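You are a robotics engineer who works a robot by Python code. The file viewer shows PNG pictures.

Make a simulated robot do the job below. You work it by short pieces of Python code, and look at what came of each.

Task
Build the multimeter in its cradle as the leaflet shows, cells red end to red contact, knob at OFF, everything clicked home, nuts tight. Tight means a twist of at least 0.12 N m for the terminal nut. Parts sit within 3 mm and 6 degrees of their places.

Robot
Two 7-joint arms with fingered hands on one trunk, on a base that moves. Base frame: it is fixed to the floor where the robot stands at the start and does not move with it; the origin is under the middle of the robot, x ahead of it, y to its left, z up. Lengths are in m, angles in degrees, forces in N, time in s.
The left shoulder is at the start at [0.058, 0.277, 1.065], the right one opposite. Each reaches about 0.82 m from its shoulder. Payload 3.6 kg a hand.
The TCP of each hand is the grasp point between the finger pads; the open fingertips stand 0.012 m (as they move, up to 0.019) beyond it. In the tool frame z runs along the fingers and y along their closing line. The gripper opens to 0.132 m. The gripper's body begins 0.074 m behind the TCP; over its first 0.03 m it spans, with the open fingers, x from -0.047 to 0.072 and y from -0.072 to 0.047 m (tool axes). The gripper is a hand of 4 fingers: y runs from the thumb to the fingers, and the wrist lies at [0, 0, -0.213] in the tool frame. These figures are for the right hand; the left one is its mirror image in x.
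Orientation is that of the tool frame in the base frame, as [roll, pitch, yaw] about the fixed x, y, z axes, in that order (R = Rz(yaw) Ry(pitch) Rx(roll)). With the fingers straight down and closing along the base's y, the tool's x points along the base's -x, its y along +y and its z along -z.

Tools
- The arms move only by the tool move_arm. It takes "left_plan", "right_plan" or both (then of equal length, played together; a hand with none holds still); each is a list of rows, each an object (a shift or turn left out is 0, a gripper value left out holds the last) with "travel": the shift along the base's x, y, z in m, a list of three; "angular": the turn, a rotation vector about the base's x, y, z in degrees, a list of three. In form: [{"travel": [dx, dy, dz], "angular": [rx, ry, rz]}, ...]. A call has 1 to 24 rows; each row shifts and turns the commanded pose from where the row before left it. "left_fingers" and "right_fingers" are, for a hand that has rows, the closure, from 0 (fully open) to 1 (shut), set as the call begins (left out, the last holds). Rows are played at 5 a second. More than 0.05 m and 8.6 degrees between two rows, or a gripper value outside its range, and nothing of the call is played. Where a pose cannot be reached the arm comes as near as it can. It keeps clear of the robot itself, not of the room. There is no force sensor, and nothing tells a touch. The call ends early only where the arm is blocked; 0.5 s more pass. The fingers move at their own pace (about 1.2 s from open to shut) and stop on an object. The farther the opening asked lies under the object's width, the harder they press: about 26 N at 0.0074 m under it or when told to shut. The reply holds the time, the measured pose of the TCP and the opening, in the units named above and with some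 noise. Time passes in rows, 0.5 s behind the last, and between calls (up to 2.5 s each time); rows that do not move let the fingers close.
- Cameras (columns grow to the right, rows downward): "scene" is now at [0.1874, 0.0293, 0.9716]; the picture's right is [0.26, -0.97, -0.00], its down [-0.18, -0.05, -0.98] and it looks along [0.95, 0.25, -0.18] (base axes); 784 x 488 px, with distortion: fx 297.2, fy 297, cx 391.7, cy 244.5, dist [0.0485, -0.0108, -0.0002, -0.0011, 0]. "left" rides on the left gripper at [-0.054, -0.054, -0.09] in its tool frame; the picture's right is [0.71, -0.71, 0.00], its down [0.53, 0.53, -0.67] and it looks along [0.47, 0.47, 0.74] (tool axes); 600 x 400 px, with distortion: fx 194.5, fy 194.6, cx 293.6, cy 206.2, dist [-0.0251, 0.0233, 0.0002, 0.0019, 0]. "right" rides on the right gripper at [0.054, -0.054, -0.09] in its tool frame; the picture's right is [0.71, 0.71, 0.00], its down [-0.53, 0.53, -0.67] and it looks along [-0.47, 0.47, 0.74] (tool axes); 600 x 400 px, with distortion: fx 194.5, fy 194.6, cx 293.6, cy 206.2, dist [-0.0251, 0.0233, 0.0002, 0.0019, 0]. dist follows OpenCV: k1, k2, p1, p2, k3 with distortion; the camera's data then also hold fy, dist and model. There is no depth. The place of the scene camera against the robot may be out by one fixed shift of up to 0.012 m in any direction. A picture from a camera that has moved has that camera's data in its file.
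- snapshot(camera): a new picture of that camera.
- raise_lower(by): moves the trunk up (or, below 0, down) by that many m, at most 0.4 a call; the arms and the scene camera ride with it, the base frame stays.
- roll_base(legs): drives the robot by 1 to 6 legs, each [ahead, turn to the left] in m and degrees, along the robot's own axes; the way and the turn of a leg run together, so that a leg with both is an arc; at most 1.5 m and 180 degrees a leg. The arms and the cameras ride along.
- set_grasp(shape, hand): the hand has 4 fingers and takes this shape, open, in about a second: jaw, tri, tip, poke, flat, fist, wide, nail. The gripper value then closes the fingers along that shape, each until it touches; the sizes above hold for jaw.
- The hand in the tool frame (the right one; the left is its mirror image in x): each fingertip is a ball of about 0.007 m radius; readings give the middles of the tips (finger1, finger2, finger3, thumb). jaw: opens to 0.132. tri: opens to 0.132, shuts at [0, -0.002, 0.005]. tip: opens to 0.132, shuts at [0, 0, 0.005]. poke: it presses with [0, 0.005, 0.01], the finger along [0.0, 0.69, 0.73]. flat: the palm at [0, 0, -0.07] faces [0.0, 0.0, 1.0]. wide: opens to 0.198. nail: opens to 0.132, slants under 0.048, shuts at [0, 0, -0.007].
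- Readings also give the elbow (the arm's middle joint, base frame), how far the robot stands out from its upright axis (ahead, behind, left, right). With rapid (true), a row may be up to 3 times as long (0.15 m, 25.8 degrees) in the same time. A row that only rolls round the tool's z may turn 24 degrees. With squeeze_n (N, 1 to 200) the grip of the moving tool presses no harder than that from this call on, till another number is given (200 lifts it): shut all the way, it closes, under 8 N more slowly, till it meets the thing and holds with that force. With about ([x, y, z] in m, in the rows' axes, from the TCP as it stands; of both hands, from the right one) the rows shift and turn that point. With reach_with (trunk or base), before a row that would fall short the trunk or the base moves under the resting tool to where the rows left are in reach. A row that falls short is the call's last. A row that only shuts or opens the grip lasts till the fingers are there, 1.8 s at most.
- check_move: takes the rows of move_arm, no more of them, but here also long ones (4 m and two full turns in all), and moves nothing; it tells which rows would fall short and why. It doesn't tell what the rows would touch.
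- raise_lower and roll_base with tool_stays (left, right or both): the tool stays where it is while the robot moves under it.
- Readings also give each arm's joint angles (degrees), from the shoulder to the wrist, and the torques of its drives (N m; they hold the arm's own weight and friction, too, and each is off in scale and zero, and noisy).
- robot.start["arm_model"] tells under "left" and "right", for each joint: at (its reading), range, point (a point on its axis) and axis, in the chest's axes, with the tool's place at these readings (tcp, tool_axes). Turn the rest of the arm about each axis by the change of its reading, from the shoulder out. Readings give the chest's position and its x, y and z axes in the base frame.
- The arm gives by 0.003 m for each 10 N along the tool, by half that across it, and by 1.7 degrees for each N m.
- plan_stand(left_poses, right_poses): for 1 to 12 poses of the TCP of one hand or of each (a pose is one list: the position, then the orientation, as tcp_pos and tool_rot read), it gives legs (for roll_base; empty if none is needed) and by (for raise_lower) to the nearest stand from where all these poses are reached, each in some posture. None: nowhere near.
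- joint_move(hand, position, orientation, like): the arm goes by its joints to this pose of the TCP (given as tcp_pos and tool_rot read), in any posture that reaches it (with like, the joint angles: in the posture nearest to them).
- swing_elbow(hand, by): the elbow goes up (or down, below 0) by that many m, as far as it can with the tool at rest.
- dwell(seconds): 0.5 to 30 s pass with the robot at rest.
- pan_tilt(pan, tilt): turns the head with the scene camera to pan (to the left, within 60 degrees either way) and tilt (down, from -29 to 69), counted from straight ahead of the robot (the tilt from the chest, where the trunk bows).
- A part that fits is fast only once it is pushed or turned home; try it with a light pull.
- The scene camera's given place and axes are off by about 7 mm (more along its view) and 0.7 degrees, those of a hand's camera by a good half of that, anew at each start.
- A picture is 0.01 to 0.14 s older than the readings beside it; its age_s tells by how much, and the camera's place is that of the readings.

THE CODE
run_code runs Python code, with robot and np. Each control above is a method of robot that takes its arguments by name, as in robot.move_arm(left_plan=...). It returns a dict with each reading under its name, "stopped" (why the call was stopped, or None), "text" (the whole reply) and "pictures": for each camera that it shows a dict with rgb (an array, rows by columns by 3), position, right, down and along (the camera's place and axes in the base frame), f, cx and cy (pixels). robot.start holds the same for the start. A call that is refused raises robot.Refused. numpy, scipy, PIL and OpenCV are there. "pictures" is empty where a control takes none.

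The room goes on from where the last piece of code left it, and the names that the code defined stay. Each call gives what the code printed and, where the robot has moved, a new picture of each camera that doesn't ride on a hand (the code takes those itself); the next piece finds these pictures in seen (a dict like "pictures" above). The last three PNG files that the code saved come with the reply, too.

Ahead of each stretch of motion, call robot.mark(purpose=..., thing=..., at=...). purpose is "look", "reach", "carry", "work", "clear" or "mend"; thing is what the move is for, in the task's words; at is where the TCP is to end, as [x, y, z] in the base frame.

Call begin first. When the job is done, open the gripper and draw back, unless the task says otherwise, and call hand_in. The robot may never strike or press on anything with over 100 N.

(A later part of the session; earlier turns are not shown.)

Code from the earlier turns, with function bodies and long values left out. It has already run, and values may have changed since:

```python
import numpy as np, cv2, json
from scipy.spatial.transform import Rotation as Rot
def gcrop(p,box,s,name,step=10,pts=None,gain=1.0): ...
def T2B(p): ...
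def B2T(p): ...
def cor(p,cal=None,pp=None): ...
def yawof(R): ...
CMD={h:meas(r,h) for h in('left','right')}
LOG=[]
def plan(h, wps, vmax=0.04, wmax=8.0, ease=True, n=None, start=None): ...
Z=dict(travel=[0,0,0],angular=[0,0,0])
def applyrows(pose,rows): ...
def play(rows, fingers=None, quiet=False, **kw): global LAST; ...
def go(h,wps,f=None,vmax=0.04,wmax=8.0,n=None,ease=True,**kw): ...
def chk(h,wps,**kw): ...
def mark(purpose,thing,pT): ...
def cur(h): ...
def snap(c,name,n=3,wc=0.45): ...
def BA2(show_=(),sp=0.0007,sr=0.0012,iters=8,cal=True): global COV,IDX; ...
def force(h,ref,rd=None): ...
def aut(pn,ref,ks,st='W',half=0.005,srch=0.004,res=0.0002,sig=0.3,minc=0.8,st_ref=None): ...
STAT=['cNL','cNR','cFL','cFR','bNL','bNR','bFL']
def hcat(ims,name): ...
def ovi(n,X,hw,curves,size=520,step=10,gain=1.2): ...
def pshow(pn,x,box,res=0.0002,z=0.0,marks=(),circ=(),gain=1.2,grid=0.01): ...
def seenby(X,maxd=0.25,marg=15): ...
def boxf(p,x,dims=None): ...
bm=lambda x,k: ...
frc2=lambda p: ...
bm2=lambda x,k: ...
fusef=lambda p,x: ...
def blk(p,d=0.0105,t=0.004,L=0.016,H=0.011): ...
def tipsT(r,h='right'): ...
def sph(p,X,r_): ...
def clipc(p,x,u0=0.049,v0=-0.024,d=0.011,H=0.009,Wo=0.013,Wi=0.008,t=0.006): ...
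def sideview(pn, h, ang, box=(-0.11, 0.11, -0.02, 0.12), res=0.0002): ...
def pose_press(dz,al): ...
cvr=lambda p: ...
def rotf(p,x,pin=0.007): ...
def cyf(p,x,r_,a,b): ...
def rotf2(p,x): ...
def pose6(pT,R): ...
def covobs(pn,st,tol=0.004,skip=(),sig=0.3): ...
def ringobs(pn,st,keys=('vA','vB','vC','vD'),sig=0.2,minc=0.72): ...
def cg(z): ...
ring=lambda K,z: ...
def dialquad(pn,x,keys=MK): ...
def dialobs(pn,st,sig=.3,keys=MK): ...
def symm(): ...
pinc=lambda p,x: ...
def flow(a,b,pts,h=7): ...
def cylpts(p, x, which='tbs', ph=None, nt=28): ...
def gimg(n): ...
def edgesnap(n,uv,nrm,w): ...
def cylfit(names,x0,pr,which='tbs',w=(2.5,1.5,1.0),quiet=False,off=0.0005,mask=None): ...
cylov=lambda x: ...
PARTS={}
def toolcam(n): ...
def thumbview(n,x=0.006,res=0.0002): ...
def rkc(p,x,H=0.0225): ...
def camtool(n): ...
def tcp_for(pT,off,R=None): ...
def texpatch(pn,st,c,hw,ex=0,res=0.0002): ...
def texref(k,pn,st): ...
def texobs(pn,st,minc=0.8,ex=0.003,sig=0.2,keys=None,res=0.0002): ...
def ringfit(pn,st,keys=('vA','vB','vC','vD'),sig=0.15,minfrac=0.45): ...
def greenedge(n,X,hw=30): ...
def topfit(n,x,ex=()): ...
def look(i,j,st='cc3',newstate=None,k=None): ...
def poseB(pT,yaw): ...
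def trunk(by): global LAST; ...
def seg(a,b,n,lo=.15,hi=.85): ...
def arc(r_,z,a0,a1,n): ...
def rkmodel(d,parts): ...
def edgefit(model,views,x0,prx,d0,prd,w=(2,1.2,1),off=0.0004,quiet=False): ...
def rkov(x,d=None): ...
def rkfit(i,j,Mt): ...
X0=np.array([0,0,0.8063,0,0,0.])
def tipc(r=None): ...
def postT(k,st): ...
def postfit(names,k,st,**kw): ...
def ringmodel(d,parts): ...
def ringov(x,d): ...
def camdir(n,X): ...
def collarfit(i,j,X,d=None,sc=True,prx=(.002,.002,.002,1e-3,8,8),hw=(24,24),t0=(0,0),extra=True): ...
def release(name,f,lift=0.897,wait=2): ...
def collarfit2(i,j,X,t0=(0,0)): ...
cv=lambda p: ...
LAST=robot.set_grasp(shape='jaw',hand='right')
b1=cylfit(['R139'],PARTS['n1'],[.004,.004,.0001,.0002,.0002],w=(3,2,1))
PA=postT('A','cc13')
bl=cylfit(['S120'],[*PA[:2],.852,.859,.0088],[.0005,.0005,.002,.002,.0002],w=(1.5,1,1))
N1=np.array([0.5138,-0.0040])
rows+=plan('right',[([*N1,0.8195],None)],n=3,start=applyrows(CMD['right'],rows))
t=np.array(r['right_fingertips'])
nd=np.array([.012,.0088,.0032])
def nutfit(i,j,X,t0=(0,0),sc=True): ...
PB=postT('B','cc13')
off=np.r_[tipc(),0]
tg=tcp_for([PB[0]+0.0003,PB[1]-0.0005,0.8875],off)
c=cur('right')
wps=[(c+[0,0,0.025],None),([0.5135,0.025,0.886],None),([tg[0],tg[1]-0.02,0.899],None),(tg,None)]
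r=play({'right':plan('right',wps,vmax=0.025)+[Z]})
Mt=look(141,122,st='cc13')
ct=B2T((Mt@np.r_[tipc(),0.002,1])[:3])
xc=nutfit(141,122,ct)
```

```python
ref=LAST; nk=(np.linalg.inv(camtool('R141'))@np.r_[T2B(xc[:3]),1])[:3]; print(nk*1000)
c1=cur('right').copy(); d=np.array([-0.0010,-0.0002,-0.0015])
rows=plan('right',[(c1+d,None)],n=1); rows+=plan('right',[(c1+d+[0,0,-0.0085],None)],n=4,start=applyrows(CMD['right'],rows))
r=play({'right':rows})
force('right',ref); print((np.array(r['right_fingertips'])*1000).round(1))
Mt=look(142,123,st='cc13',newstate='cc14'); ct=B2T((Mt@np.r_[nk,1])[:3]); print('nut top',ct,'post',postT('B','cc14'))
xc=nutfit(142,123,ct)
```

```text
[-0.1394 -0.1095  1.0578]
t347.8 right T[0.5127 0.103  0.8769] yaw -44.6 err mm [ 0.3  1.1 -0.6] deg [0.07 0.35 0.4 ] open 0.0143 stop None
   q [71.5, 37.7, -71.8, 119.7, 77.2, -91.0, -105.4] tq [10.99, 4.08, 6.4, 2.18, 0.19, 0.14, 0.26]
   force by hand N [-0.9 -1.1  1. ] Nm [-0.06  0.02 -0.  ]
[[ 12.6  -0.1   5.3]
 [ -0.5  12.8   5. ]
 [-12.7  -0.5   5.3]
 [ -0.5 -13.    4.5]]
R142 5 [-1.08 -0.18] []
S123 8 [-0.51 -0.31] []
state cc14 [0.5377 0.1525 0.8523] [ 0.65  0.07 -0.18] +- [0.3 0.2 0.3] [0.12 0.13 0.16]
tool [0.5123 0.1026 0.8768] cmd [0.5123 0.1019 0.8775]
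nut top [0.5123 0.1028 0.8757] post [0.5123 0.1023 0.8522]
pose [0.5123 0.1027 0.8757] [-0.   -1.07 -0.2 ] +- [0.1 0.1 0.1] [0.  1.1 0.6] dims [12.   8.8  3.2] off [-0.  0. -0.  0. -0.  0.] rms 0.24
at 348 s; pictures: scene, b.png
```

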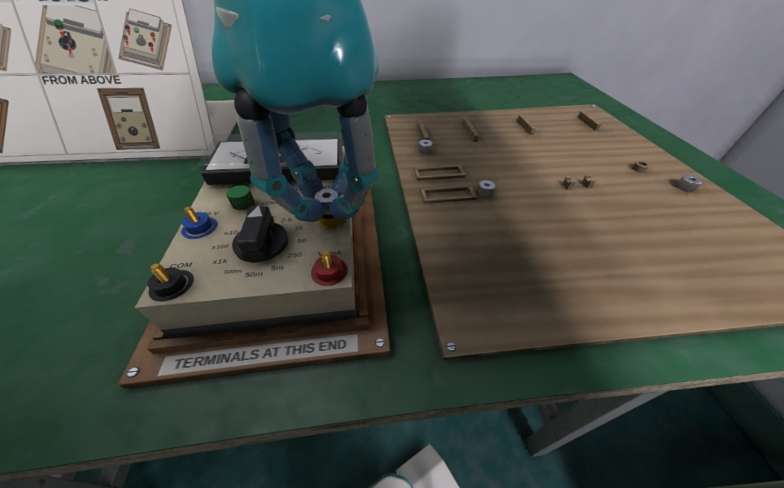

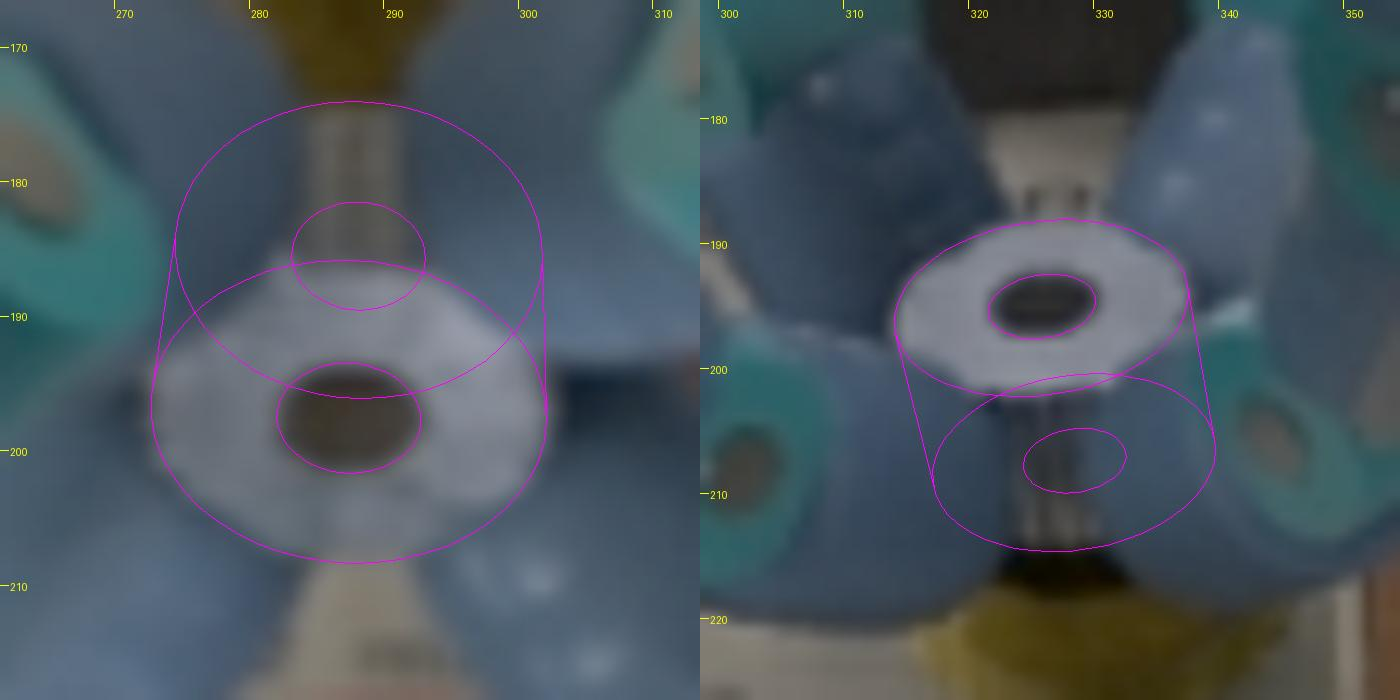

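```python
c1=cur('right').copy()
r=go('right',[(c1+[0.0002,0,-0.005],None)],n=3)
force('right',ref); print((np.array(r['right_fingertips'])*1000).round(1))
Mt=look(143,124,st='cc14',newstate='cc15'); ct=B2T((Mt@np.r_[nk,1])[:3]); print('nut top',ct,'post',postT('B','cc15'))
xc=nutfit(143,124,ct)
```

```text
t348.7 right T[0.5121 0.1031 0.8757] yaw -44.5 err mm [-0.4  1.2  3.2] deg [0.21 0.07 0.5 ] open 0.0143 stop None
   q [71.3, 37.7, -71.9, 119.7, 76.8, -90.9, -105.5] tq [8.34, 3.3, 3.89, 1.6, 0.24, 0.25, 0.26]
   force by hand N [-1.5 -0.4 -8. ] Nm [-0.1  0.   0. ]
[[ 12.6  -0.1   5.3]
 [ -0.5  12.8   5. ]
 [-12.7  -0.5   5.3]
 [ -0.5 -13.    4.5]]
R143 5 [ 0.44 -0.6 ] []
S124 8 [-0.18 -0.09] []
state cc15 [0.5379 0.1524 0.852 ] [ 0.61  0.11 -0.15] +- [0.3 0.2 0.3] [0.12 0.13 0.16]
tool [0.5123 0.1027 0.8755] cmd [0.5125 0.1019 0.8725]
nut top [0.5123 0.1028 0.8744] post [0.5124 0.1022 0.8518]
pose [0.5124 0.1026 0.8754] [-0.  -0.9 -0.4] +- [0.1 0.1 0.1] [0.  0.9 0.5] dims [12.    8.79  3.2 ] off [-0.  0. -0.  0. -0.  0.] rms 0.16
at 349 s; pictures: scene, b.png
```

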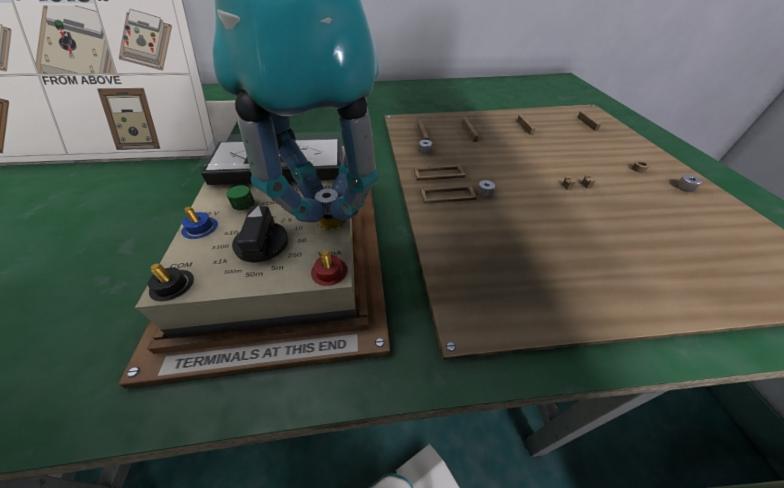

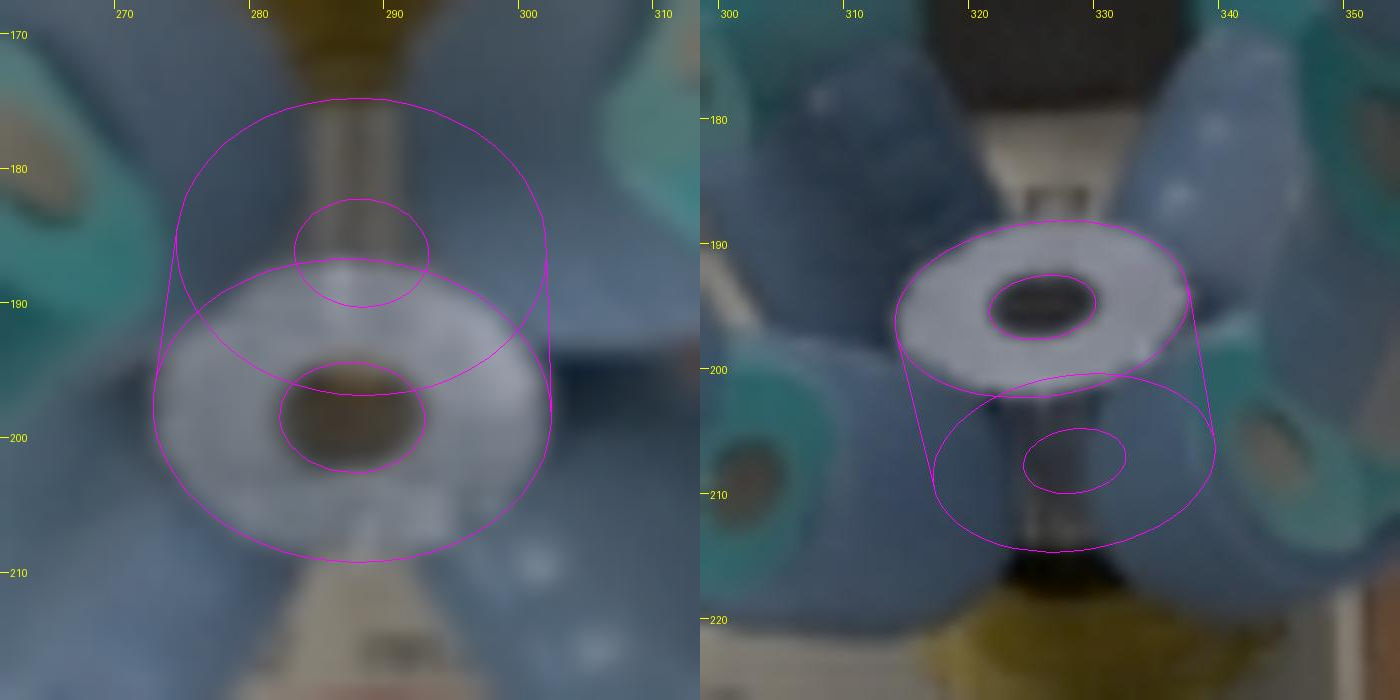

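```python
def rollrows(total,step=23.5,ease=True):
    n=int(np.ceil(abs(total)/step+(1 if ease else 0))); w=np.ones(n)
    if ease and n>=3: w[0]=w[-1]=0.5
    w=w/w.sum()*total
    return [dict(travel=[0,0,0],angular=[0,0,float(a)]) for a in w]
print(LAST["right joints allow a turn about the tool's z of"])
rows=rollrows(-268); print(robot.check_move(right_plan=rows)['text'][:300])
mark('work','terminal nut',cur('right'))
r=play({'right':rows})
force('right',ref); print((np.array(r['right_fingertips'])*1000).round(1))
Mt=look(144,125,st='cc15',newstate='cc16'); ct=B2T((Mt@np.r_[nk,1])[:3]); print('nut top',ct,'post',postT('B','cc16'))
xc=nutfit(144,125,ct)
```

```text
[280.0, -70.0]
every row is in reach
right fingertips at the last pose, as now bent (base frame): [[0.496, 0.195, 0.867], [0.5, 0.177, 0.867], [0.482, 0.173, 0.867], [0.478, 0.191, 0.867]]
t351.6 right T[0.5128 0.1032 0.8744] yaw 47.6 err mm [0.3 1.3 1.9] deg [-0.07 -0.07  0.6 ] open 0.0147 stop None
   q [62.7, 33.8, -62.7, 119.4, 71.8, -100.9, 159.7] tq [8.3, 3.23, 4.4, 1.85, 0.14, 0.12, 0.27]
   force by hand N [-1.8 -0.9 -6.5] Nm [-0.07 -0.12 -0.  ]
[[ 12.1   0.2   3.8]
 [ -0.5  12.8   5. ]
 [-12.7  -0.5   5.3]
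 [ -0.4 -12.2   4.2]]
R144 10 [1.35 0.47] []
S125 8 [-0.15  0.14] []
state cc16 [0.5385 0.1516 0.8519] [-0.51 -0.29 -0.43] +- [0.3 0.2 0.3] [0.1  0.14 0.14]
tool [0.5118 0.1021 0.8741] cmd [0.5125 0.1019 0.8725]
nut top [0.5116 0.1021 0.8731] post [0.512  0.1019 0.8519]
pose [0.5122 0.1025 0.8748] [-0.    1.57  0.87] +- [0.1 0.1 0.1] [0.  0.6 0.6] dims [12.   8.8  3.2] off [-0.  0. -0.  0. -0.  0.] rms 0.19
at 352 s; pictures: scene, b.png
```

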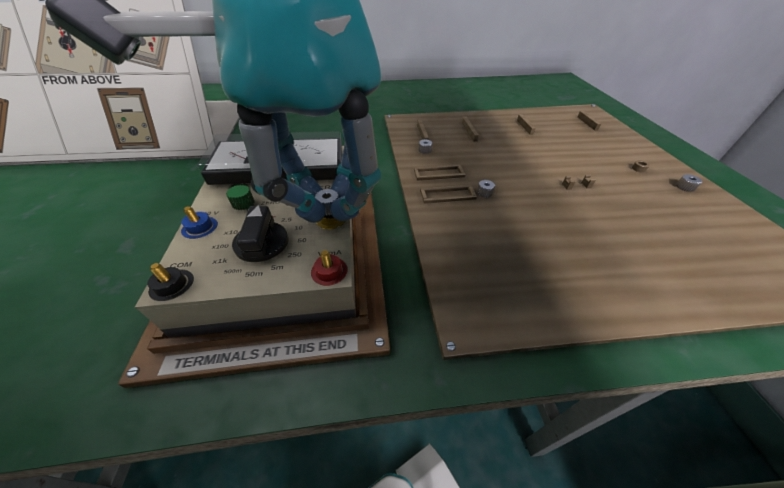

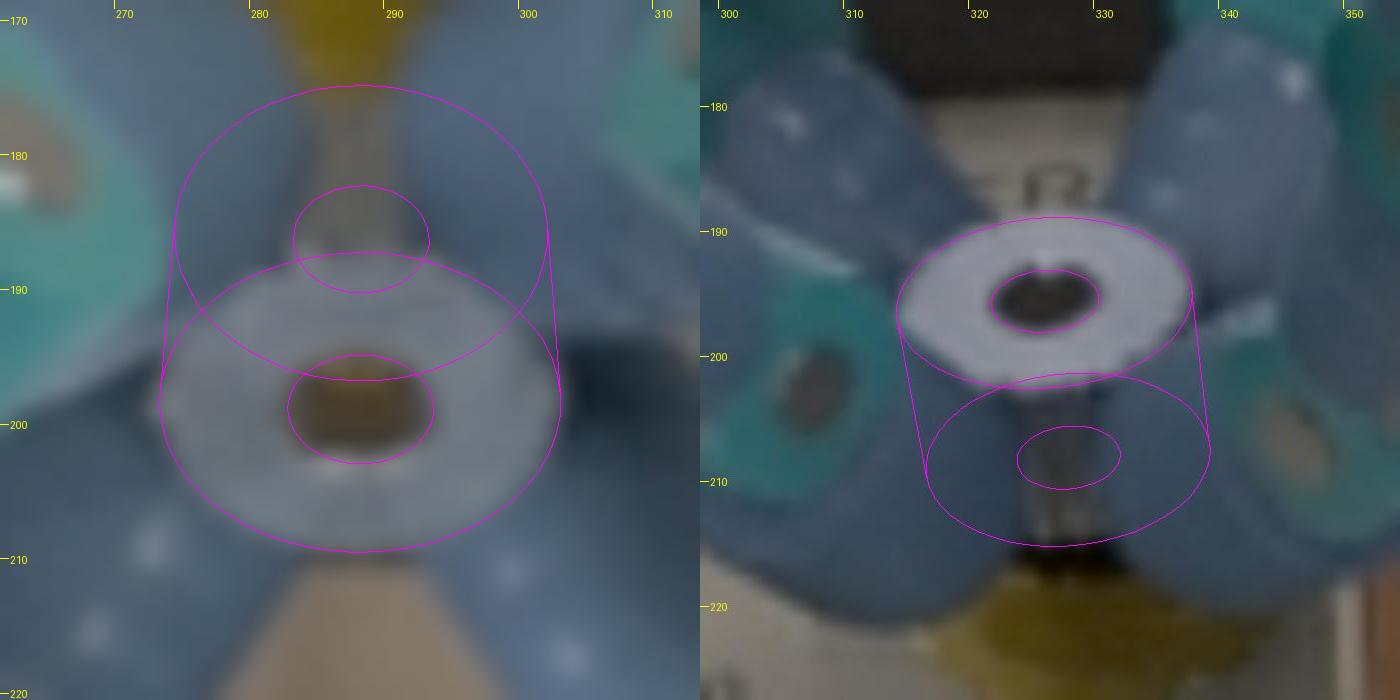

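```python
def yawnow():
    return yawof(CMD['right'][1])
def helix(total,pitch=0.001,step=23.5,ease=True):
    rows=rollrows(total,step,ease)
    for q in rows: q['travel']=[0,0,q['angular'][2]/360*pitch]
    return rows
def back(deg,d=(0,0,0),f=0.81):
    rows=[dict(travel=T2B(np.array(d,float)).tolist(),angular=[0,0,0])]+rollrows(deg)
    r=play({'right':rows},{'right':f},quiet=True); print('back: q7',r['right_joint angles'][6],'tq7',r['right_joint torques'][6],'tips',(np.array(r['right_fingertips'])[[0,1,2,3],[0,1,0,1]]*1000).round(0),'err',(B2T(r['right_tcp_pos'])-cur('right')).round(4)*1000); return r
def screw(deg,sq=10,close=True,step=23.5):
    rows=([Z,Z] if close else [])+helix(-deg,step=step)
    r=play({'right':rows},{'right':1.0} if close else {},quiet=True,rapid=True,squeeze_n=sq); print('screw: q7',r['right_joint angles'][6],'tq7',r['right_joint torques'][6],'tips',(np.array(r['right_fingertips'])[[0,1,2,3],[0,1,0,1]]*1000).round(0),'err',(B2T(r['right_tcp_pos'])-cur('right')).round(4)*1000,'dyaw %.1f'%((yawof(Rot.from_euler('xyz',r['right_tool_rot'],degrees=True).as_matrix())-yawnow()+180)%360-180)); return r
TURN={'B':268}
r=back(331,d=(0,0,0.0028))
snap('scene','S126')
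r=screw(333); TURN['B']+=333
force('right',ref)
Mt=look(145,127,st='cc16',newstate='cc17'); ct=B2T((Mt@np.r_[nk,1])[:3]); print('nut top',ct,'post',postT('B','cc17'))
xc=nutfit(145,127,xc[:3]-[0,0,0.0009])
```

```text
back: q7 -166.1 tq7 0.31 tips [ 19.  20. -19. -20.] err [ 0.3  0.2 -1. ]
screw: q7 161.9 tq7 0.3 tips [ 13.  12. -12. -12.] err [-1.1  0.7 -0.4] dyaw 0.4
   force by hand N [-2.3  0.6 -1.6] Nm [-0.09 -0.06 -0.04]
R145 10 [-0.85  0.13] []
S127 8 [-0.41 -0.51] []
state cc17 [0.5375 0.1519 0.8521] [ 0.6  -0.13 -0.18] +- [0.3 0.2 0.3] [0.1  0.13 0.14]
tool [0.5117 0.1016 0.8737] cmd [0.5125 0.1019 0.8744]
nut top [0.5116 0.1016 0.8726] post [0.512  0.1017 0.8521]
pose [0.5123 0.1021 0.8737] [-0.    0.77  0.99] +- [0.1 0.1 0.1] [0.  0.6 0.7] dims [12.   8.8  3.2] off [-0.  0. -0.  0. -0.  0.] rms 0.22
at 360 s; pictures: scene, b.png
```

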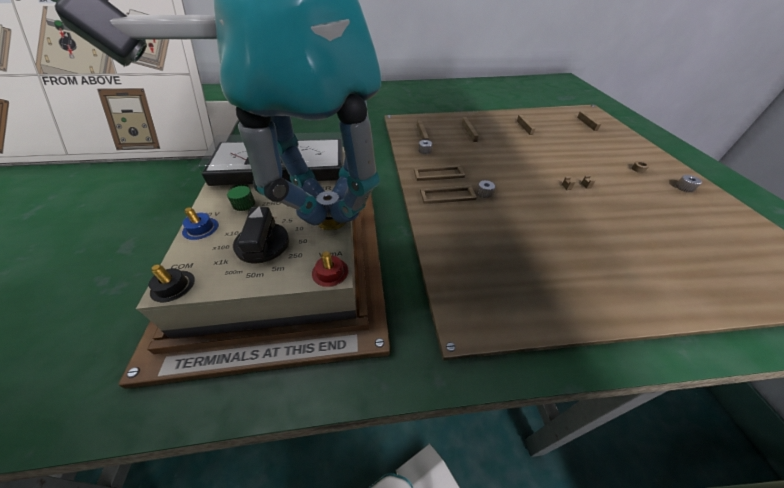

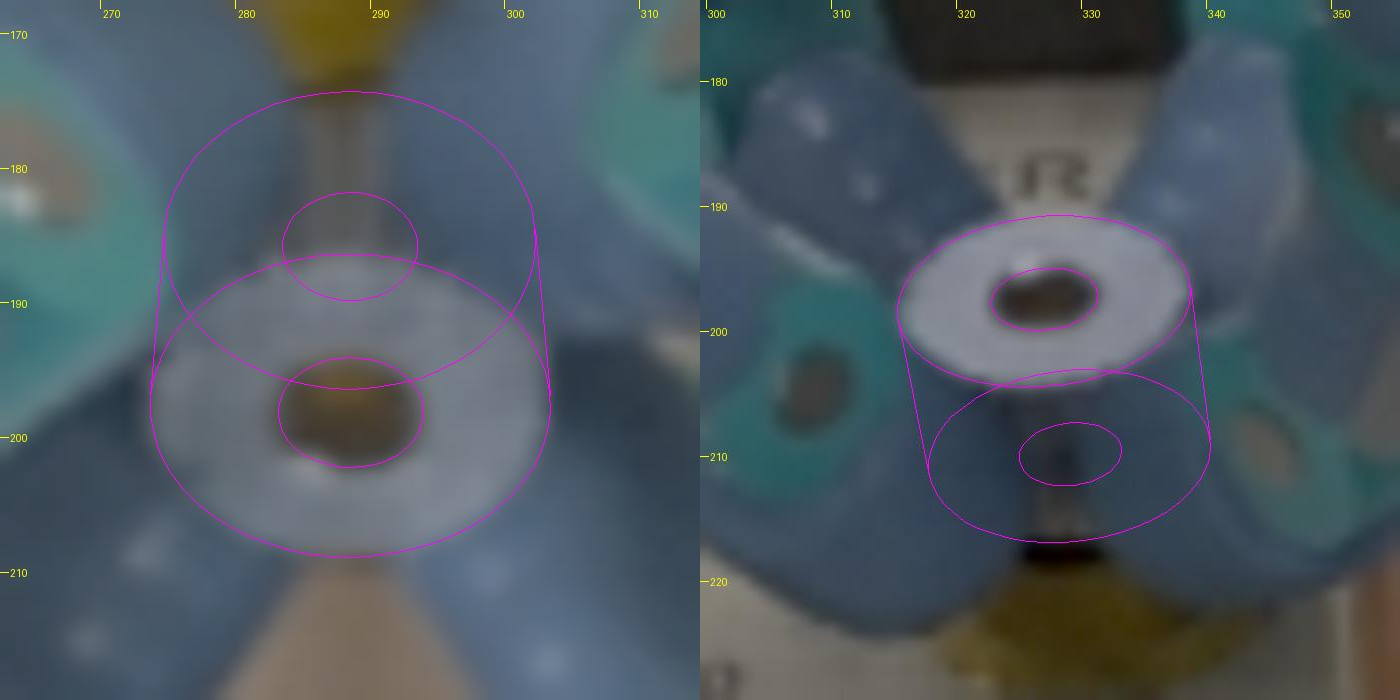

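```python
for k in range(2):
    r=back(333); r=screw(333); TURN['B']+=333
    Mt=look(146+k,128+k,st='cc%d'%(17+k),newstate='cc%d'%(18+k))
    xc=nutfit(146+k,128+k,xc[:3]-[0,0,0.0009])
    if r['right_joint torques'][6]>0.4: break
print(TURN)
```

```text
back: q7 -166.3 tq7 0.25 tips [ 19.  19. -19. -20.] err [ 0.2  1.4 -0.6]
screw: q7 161.7 tq7 0.25 tips [ 12.  13. -12. -13.] err [ 0.3 -0.6 -2.3] dyaw 0.3
R146 10 [ 0.22 -0.28] []
S128 8 [-0.05 -0.48] []
state cc18 [0.5375 0.1516 0.8522] [ 0.65 -0.1  -0.12] +- [0.3 0.2 0.3] [0.1  0.13 0.13]
tool [0.5123 0.1015 0.8719] cmd [0.5125 0.1019 0.8735]
pose [0.5123 0.1018 0.873 ] [0.   1.7  0.97] +- [0.1 0.1 0.1] [0.  0.6 0.7] dims [12.   8.8  3.2] off [-0.  0. -0.  0. -0.  0.] rms 0.18
back: q7 -166.2 tq7 0.28 tips [ 19.  19. -19. -19.] err [ 0.4 -0.5 -2. ]
screw: q7 161.8 tq7 0.29 tips [ 13.  13. -13. -11.] err [-0.7  0.4 -2.6] dyaw 0.2
R147 10 [0.45 0.65] []
S129 7 [-0.16 -0.03] []
state cc19 [0.5375 0.1516 0.8522] [ 0.47 -0.13 -0.18] +- [0.3 0.2 0.3] [0.1  0.13 0.14]
tool [0.5119 0.1015 0.8709] cmd [0.5125 0.1019 0.8725]
pose [0.5121 0.1018 0.8722] [-0.    1.25  1.06] +- [0.1 0.1 0.1] [0.  0.6 0.7] dims [12.   8.8  3.2] off [-0. -0. -0.  0.  0.  0.] rms 0.17
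{'B': 1267}
at 378 s; pictures: scene, b.png
```

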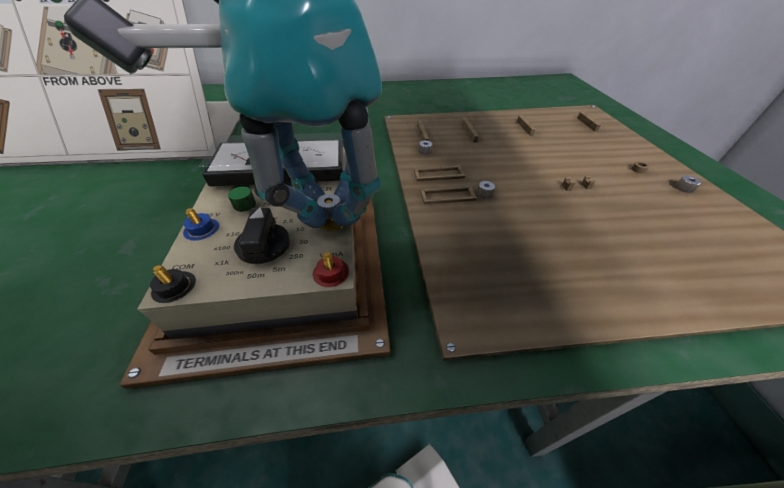

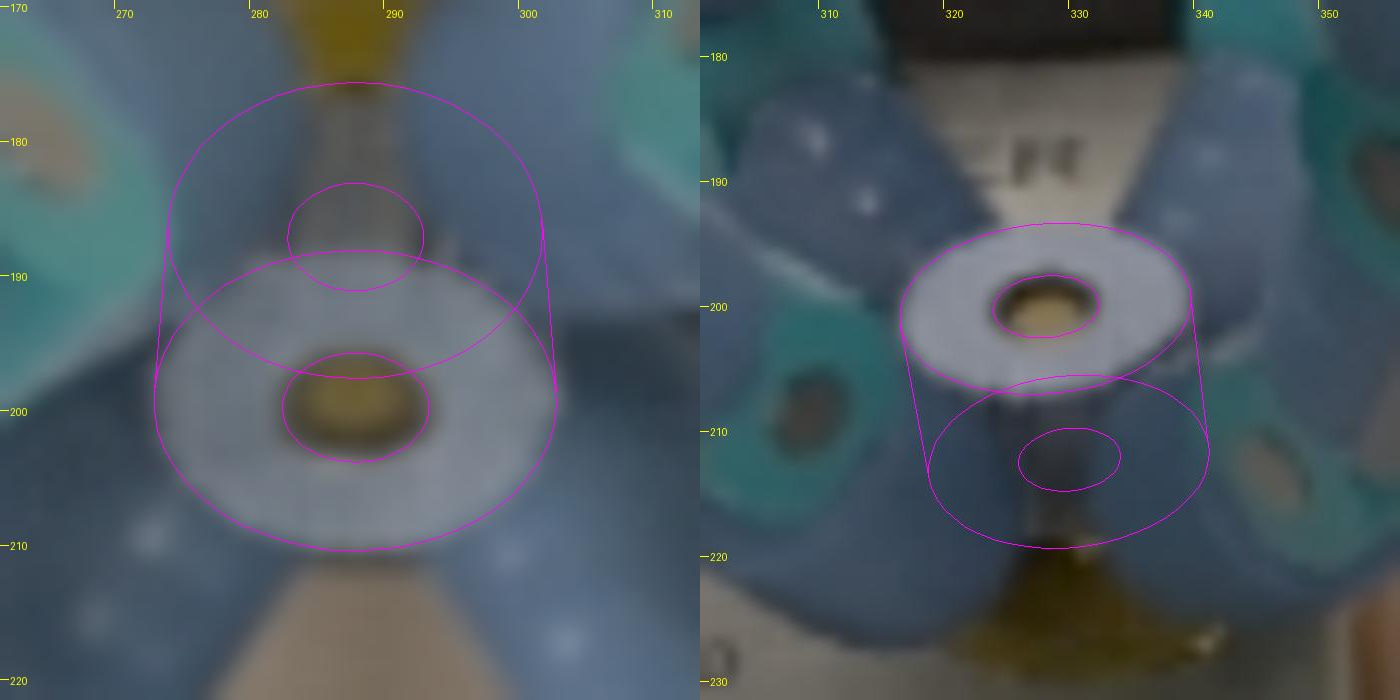

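```python
s=robot.snapshot(camera='scene'); print([k for k in s if k!='pictures']); 
s2=robot.snapshot(camera='scene'); print(s.get('right_joint torques'),s2.get('right_joint torques'),s.get('t'),s2.get('t'))
r=back(333,d=(0,0,0.001)); r=screw(170); TURN['B']+=170
```

```text
['stopped', 'text', 'taken']
None None None None
back: q7 -166.3 tq7 0.3 tips [ 19.  19. -19. -19.] err [ 0.1 -0.3 -0.7]
screw: q7 3.0 tq7 0.31 tips [ 12.  13. -13. -13.] err [-0.2 -0.6 -2.9] dyaw 0.2
at 385 s; pictures: scene
```

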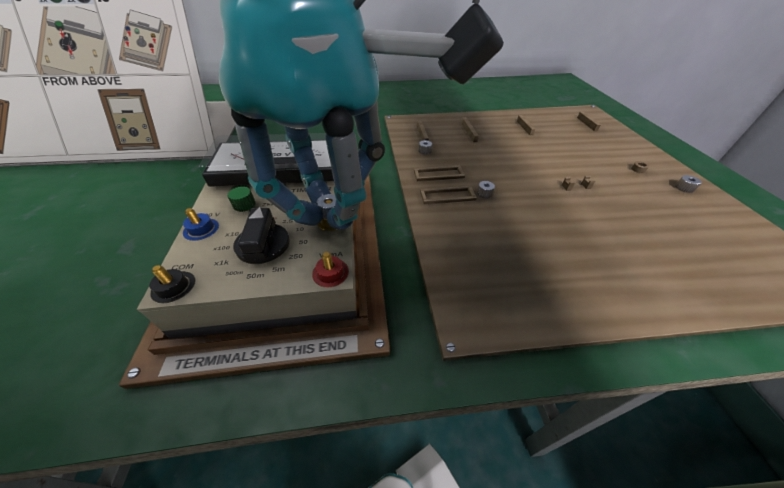

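```python
for k in range(3):
    r=screw(54,close=False); TURN['B']+=54
    if r['right_joint torques'][6]>0.38: break
force('right',ref); print(TURN)
Mt=look(148,130,st='cc19',newstate='cc20')
xc=nutfit(148,130,xc[:3]-[0,0,0.0008])
```

```text
screw: q7 55.6 tq7 0.25 tips [ 12.  13. -12. -12.] err [ 0.1 -0.3 -2.9] dyaw 0.4
screw: q7 108.1 tq7 0.44 tips [ 12.  13. -12. -12.] err [ 0.2 -0.2 -3. ] dyaw 0.6
   force by hand N [-0.8 -1.7 -1.8] Nm [-0.01 -0.03 -0.18]
{'B': 1545}
R148 9 [1.32 1.33] []
S130 8 [0.71 1.08] []
state cc20 [0.5382 0.1522 0.8523] [ 0.13 -0.03 -0.12] +- [0.3 0.2 0.3] [0.1  0.13 0.14]
tool [0.5124 0.1018 0.8708] cmd [0.5125 0.1019 0.8728]
pose [0.513  0.1019 0.8702] [ 0.    1.16 -2.2 ] +- [0.2 0.1 0.3] [0.  1.1 0.9] dims [12.   8.8  3.2] off [ 0.   0.   0.  -0.  -0.  -0.1] rms 0.20
at 388 s; pictures: scene, b.png
```

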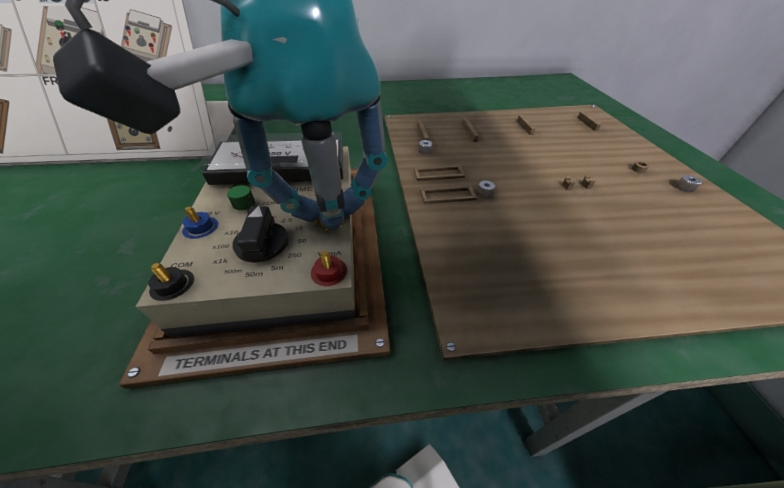

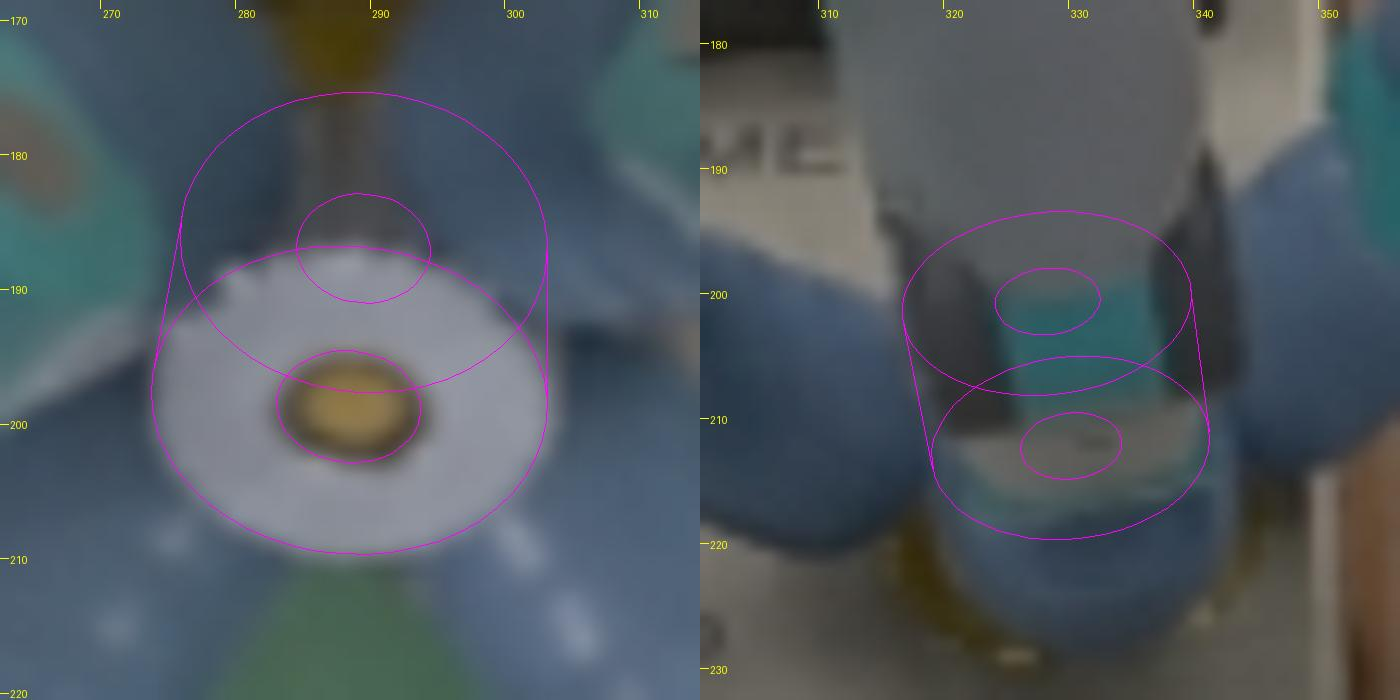

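```python
T7=np.array([(r_['right_joint angles'][6],r_['right_joint torques'][6]) for c_,r_ in LOG[-70:-1] if 'right' in c_]); print('idle',T7[:,1].mean().round(3),np.median(T7[:,1]),T7[:,1].std().round(3),np.polyfit(T7[:,0],T7[:,1],1))
r=screw(20,close=False); TURN['B']+=20
print(r['right_joint torques'],r['right_opening'])
snap('right','R149'); snap('scene','S131')
hcat([gcrop(cor(n),(258,172,318,222),10,'tmp.jpg',gain=1.4) for n in ('R148','R149')],'a.png')
```

```text
idle 0.257 0.26 0.041 [-0.0001  0.2539]
screw: q7 128.0 tq7 0.47 tips [ 15.  14. -10. -10.] err [-2.9 -1.9 -3.4] dyaw 0.5
[10.88, 4.88, 6.52, 1.14, -0.73, -0.18, 0.47] 0.0127
at 389 s; pictures: scene, a.png
```

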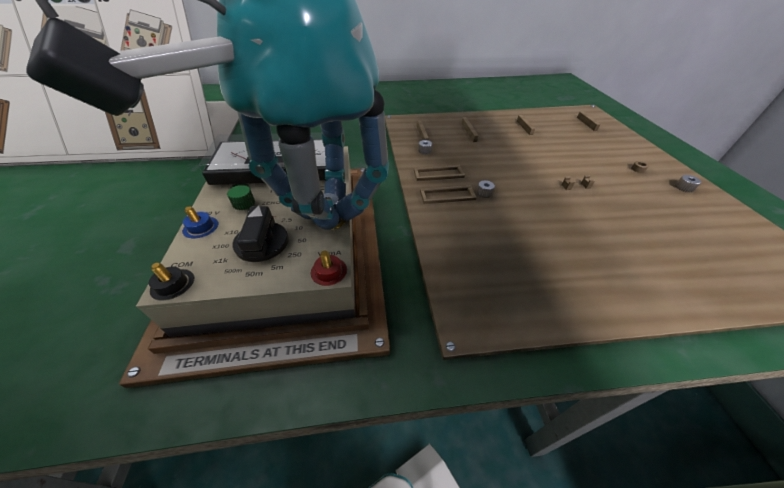

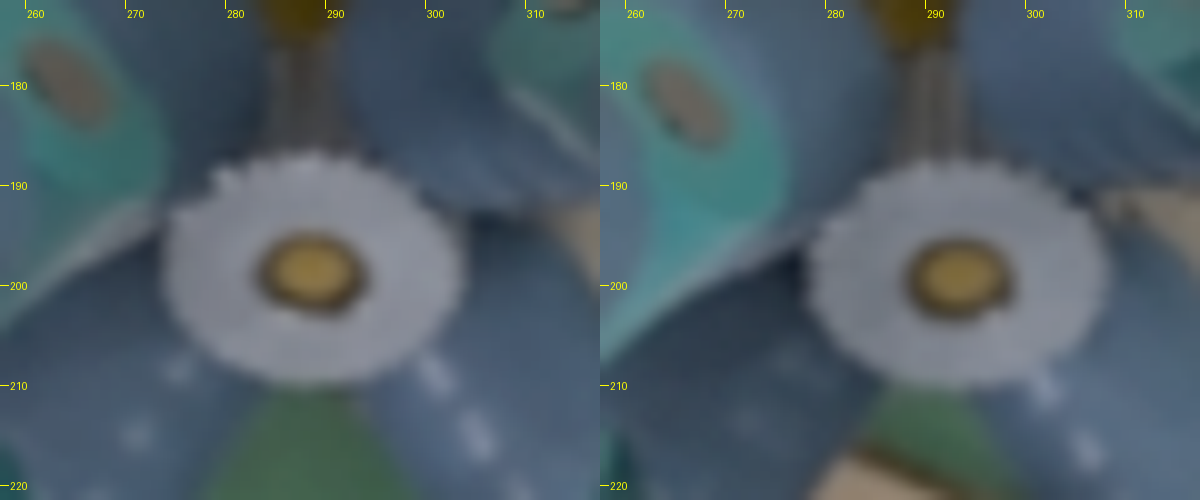

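```python
def tqavg(n=4):
    global LAST
    v=[LAST['right_joint torques']]
    for k in range(n): LAST=robot.dwell(seconds=0.5); v.append(LAST['right_joint torques'])
    v=np.array(v); print('tq7',v[:,6],'mean-idle %.3f'%(v[:,6].mean()-0.26),'tq5,6',v[:,4:6].mean(0).round(2),'tips',(np.array(LAST['right_fingertips'])[[0,1,2,3],[0,1,0,1]]*1000).round(0)); return v[:,6].mean()-0.26
tqavg(3)
```

```text
tq7 [0.47 0.41 0.42 0.45] mean-idle 0.177 tq5,6 [-0.67 -0.14] tips [ 15.  15. -10. -10.]
at 390 s; pictures: scene
```

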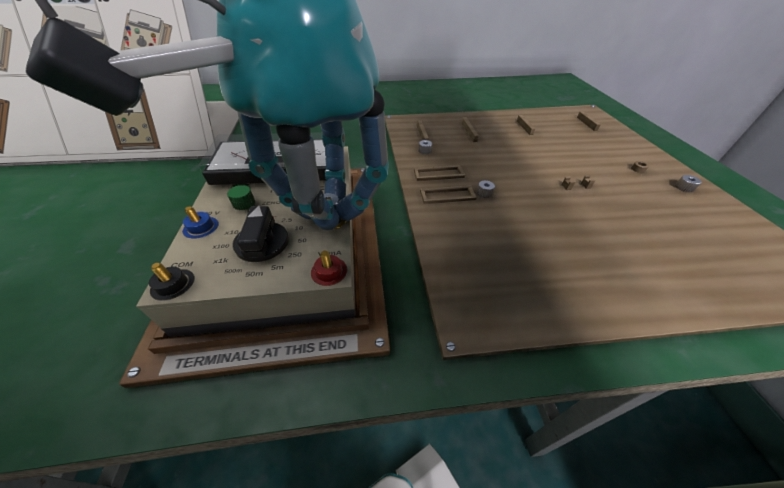

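```python
r=play({'right':[Z,Z]+helix(-15,step=8,ease=False)},{'right':1.0},squeeze_n=17); TURN['B']+=15
tqavg(2)
snap('right','R150'); snap('scene','S132')
hcat([gcrop(cor(n),(258,172,318,222),10,'tmp.jpg',gain=1.4) for n in ('R149','R150')],'a.png')
```

```text
t391.6 right T[0.5131 0.1029 0.8704] yaw 65.3 err mm [ 0.5  1.  -2.3] deg [-0.27  0.13  0.3 ] open 0.0128 stop None
   q [63.9, 34.7, -65.1, 119.3, 72.2, -98.6, 142.4] tq [11.11, 4.48, 6.47, 1.75, -0.21, -0.23, 0.29]
tq7 [0.29 0.32 0.35] mean-idle 0.060 tq5,6 [-0.25 -0.18] tips [ 13.  13. -11. -11.]
at 393 s; pictures: scene, a.png
```

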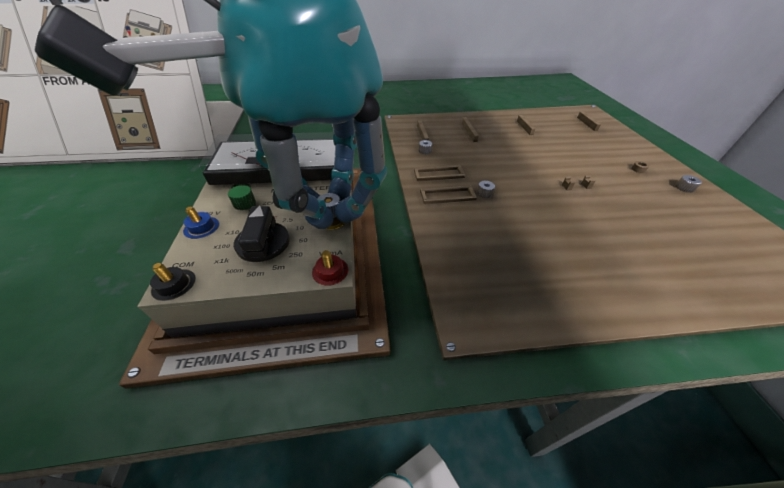

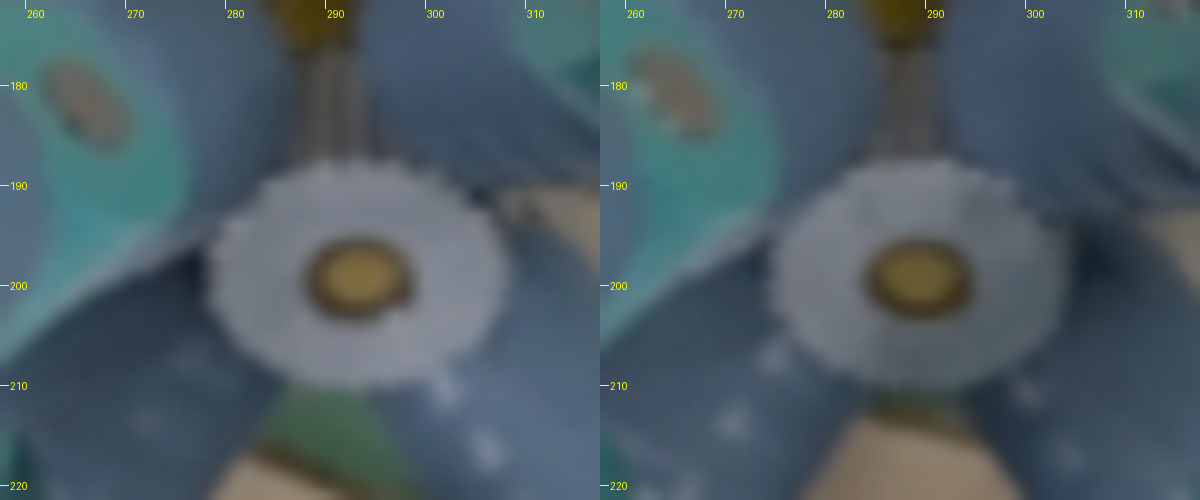

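```python
r=play({'right':helix(-8,step=4,ease=False)}); TURN['B']+=8
tqavg(2)
```

```text
t393.5 right T[0.5133 0.1033 0.8704] yaw 57.6 err mm [ 0.8  1.4 -2.2] deg [-0.47  0.19  0.6 ] open 0.0131 stop None
   q [63.2, 34.2, -64.2, 119.0, 72.0, -99.5, 149.7] tq [10.5, 3.97, 6.44, 2.51, -0.01, 0.25, 0.44]
tq7 [0.44 0.45 0.49] mean-idle 0.200 tq5,6 [0.17 0.1 ] tips [ 12.  12. -12. -12.]
at 395 s; pictures: scene
```

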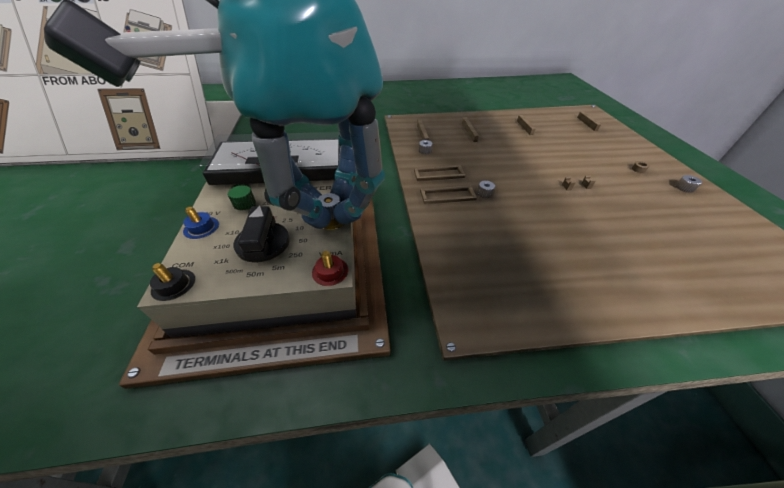

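```python
r=play({'right':helix(-7,step=4,ease=False)}); TURN['B']+=7
tqavg(2)
snap('right','R151'); snap('scene','S133')
hcat([gcrop(cor(n),(258,172,318,222),10,'tmp.jpg',gain=1.4) for n in ('R150','R151')],'a.png')
```

```text
t395.4 right T[0.5133 0.1033 0.8705] yaw 50.9 err mm [ 0.8  1.4 -2.1] deg [-0.31  0.25  0.9 ] open 0.013 stop None
   q [62.5, 33.9, -63.4, 119.0, 71.5, -100.3, 156.2] tq [9.82, 3.39, 5.86, 2.64, 0.35, 0.08, 0.58]
tq7 [0.58 0.56 0.57] mean-idle 0.310 tq5,6 [0.37 0.07] tips [ 12.  13. -12. -12.]
at 396 s; pictures: scene, a.png
```

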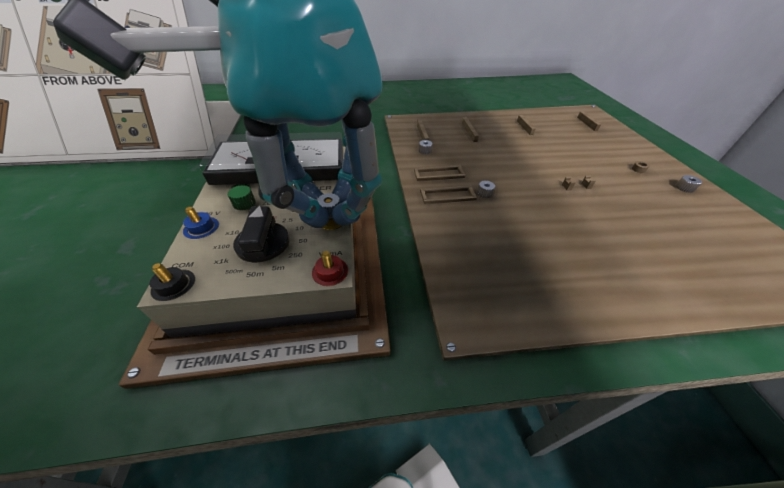

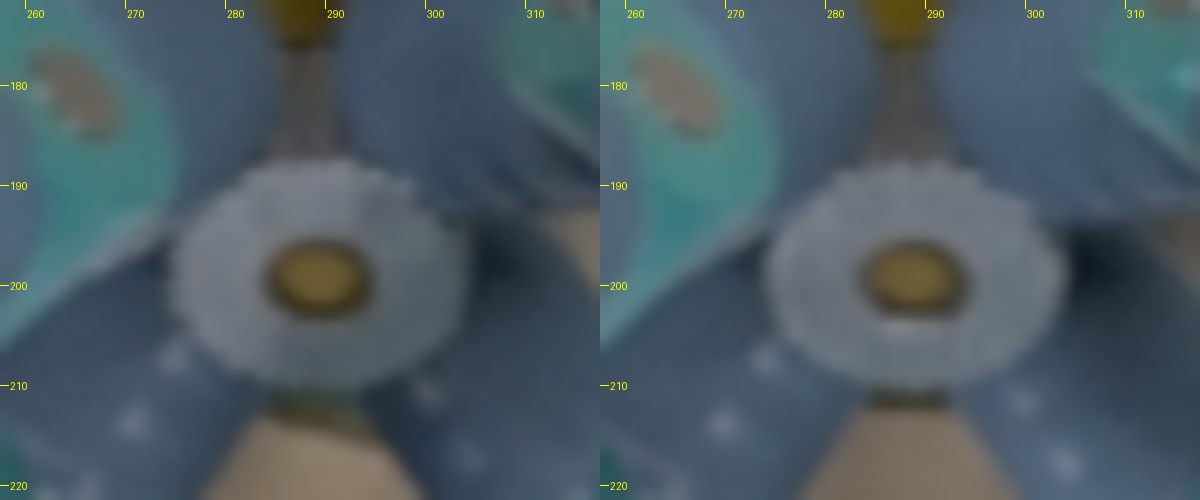

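```python
circ=[(x[0],x[1],.009) for k,x in PARTS.items() if k in('n2','n3')]
print(seenby([0.594,-0.065,0.81],0.2))
hcat([pshow(n,X0,(0.56,0.63,-0.10,-0.02),0.00016,z=z,circ=circ,gain=1.4) for n,z in [('S97',.003),('R107',.003),('R139',.003)]],'a.png')
hcat([pshow(n,X0,(0.67,0.74,-0.05,0.02),0.00016,z=z,circ=circ,gain=1.4) for n,z in [('S97',.01),('R107',.01),('R124',.01)]],'b.png')
```

```text
[('R107', np.float64(0.15)), ('R108', np.float64(0.136)), ('R114', np.float64(0.174)), ('R115', np.float64(0.16)), ('R119', np.float64(0.184)), ('R120', np.float64(0.175)), ('R125', np.float64(0.192))]
at 396 s; pictures: a.png, b.png
```

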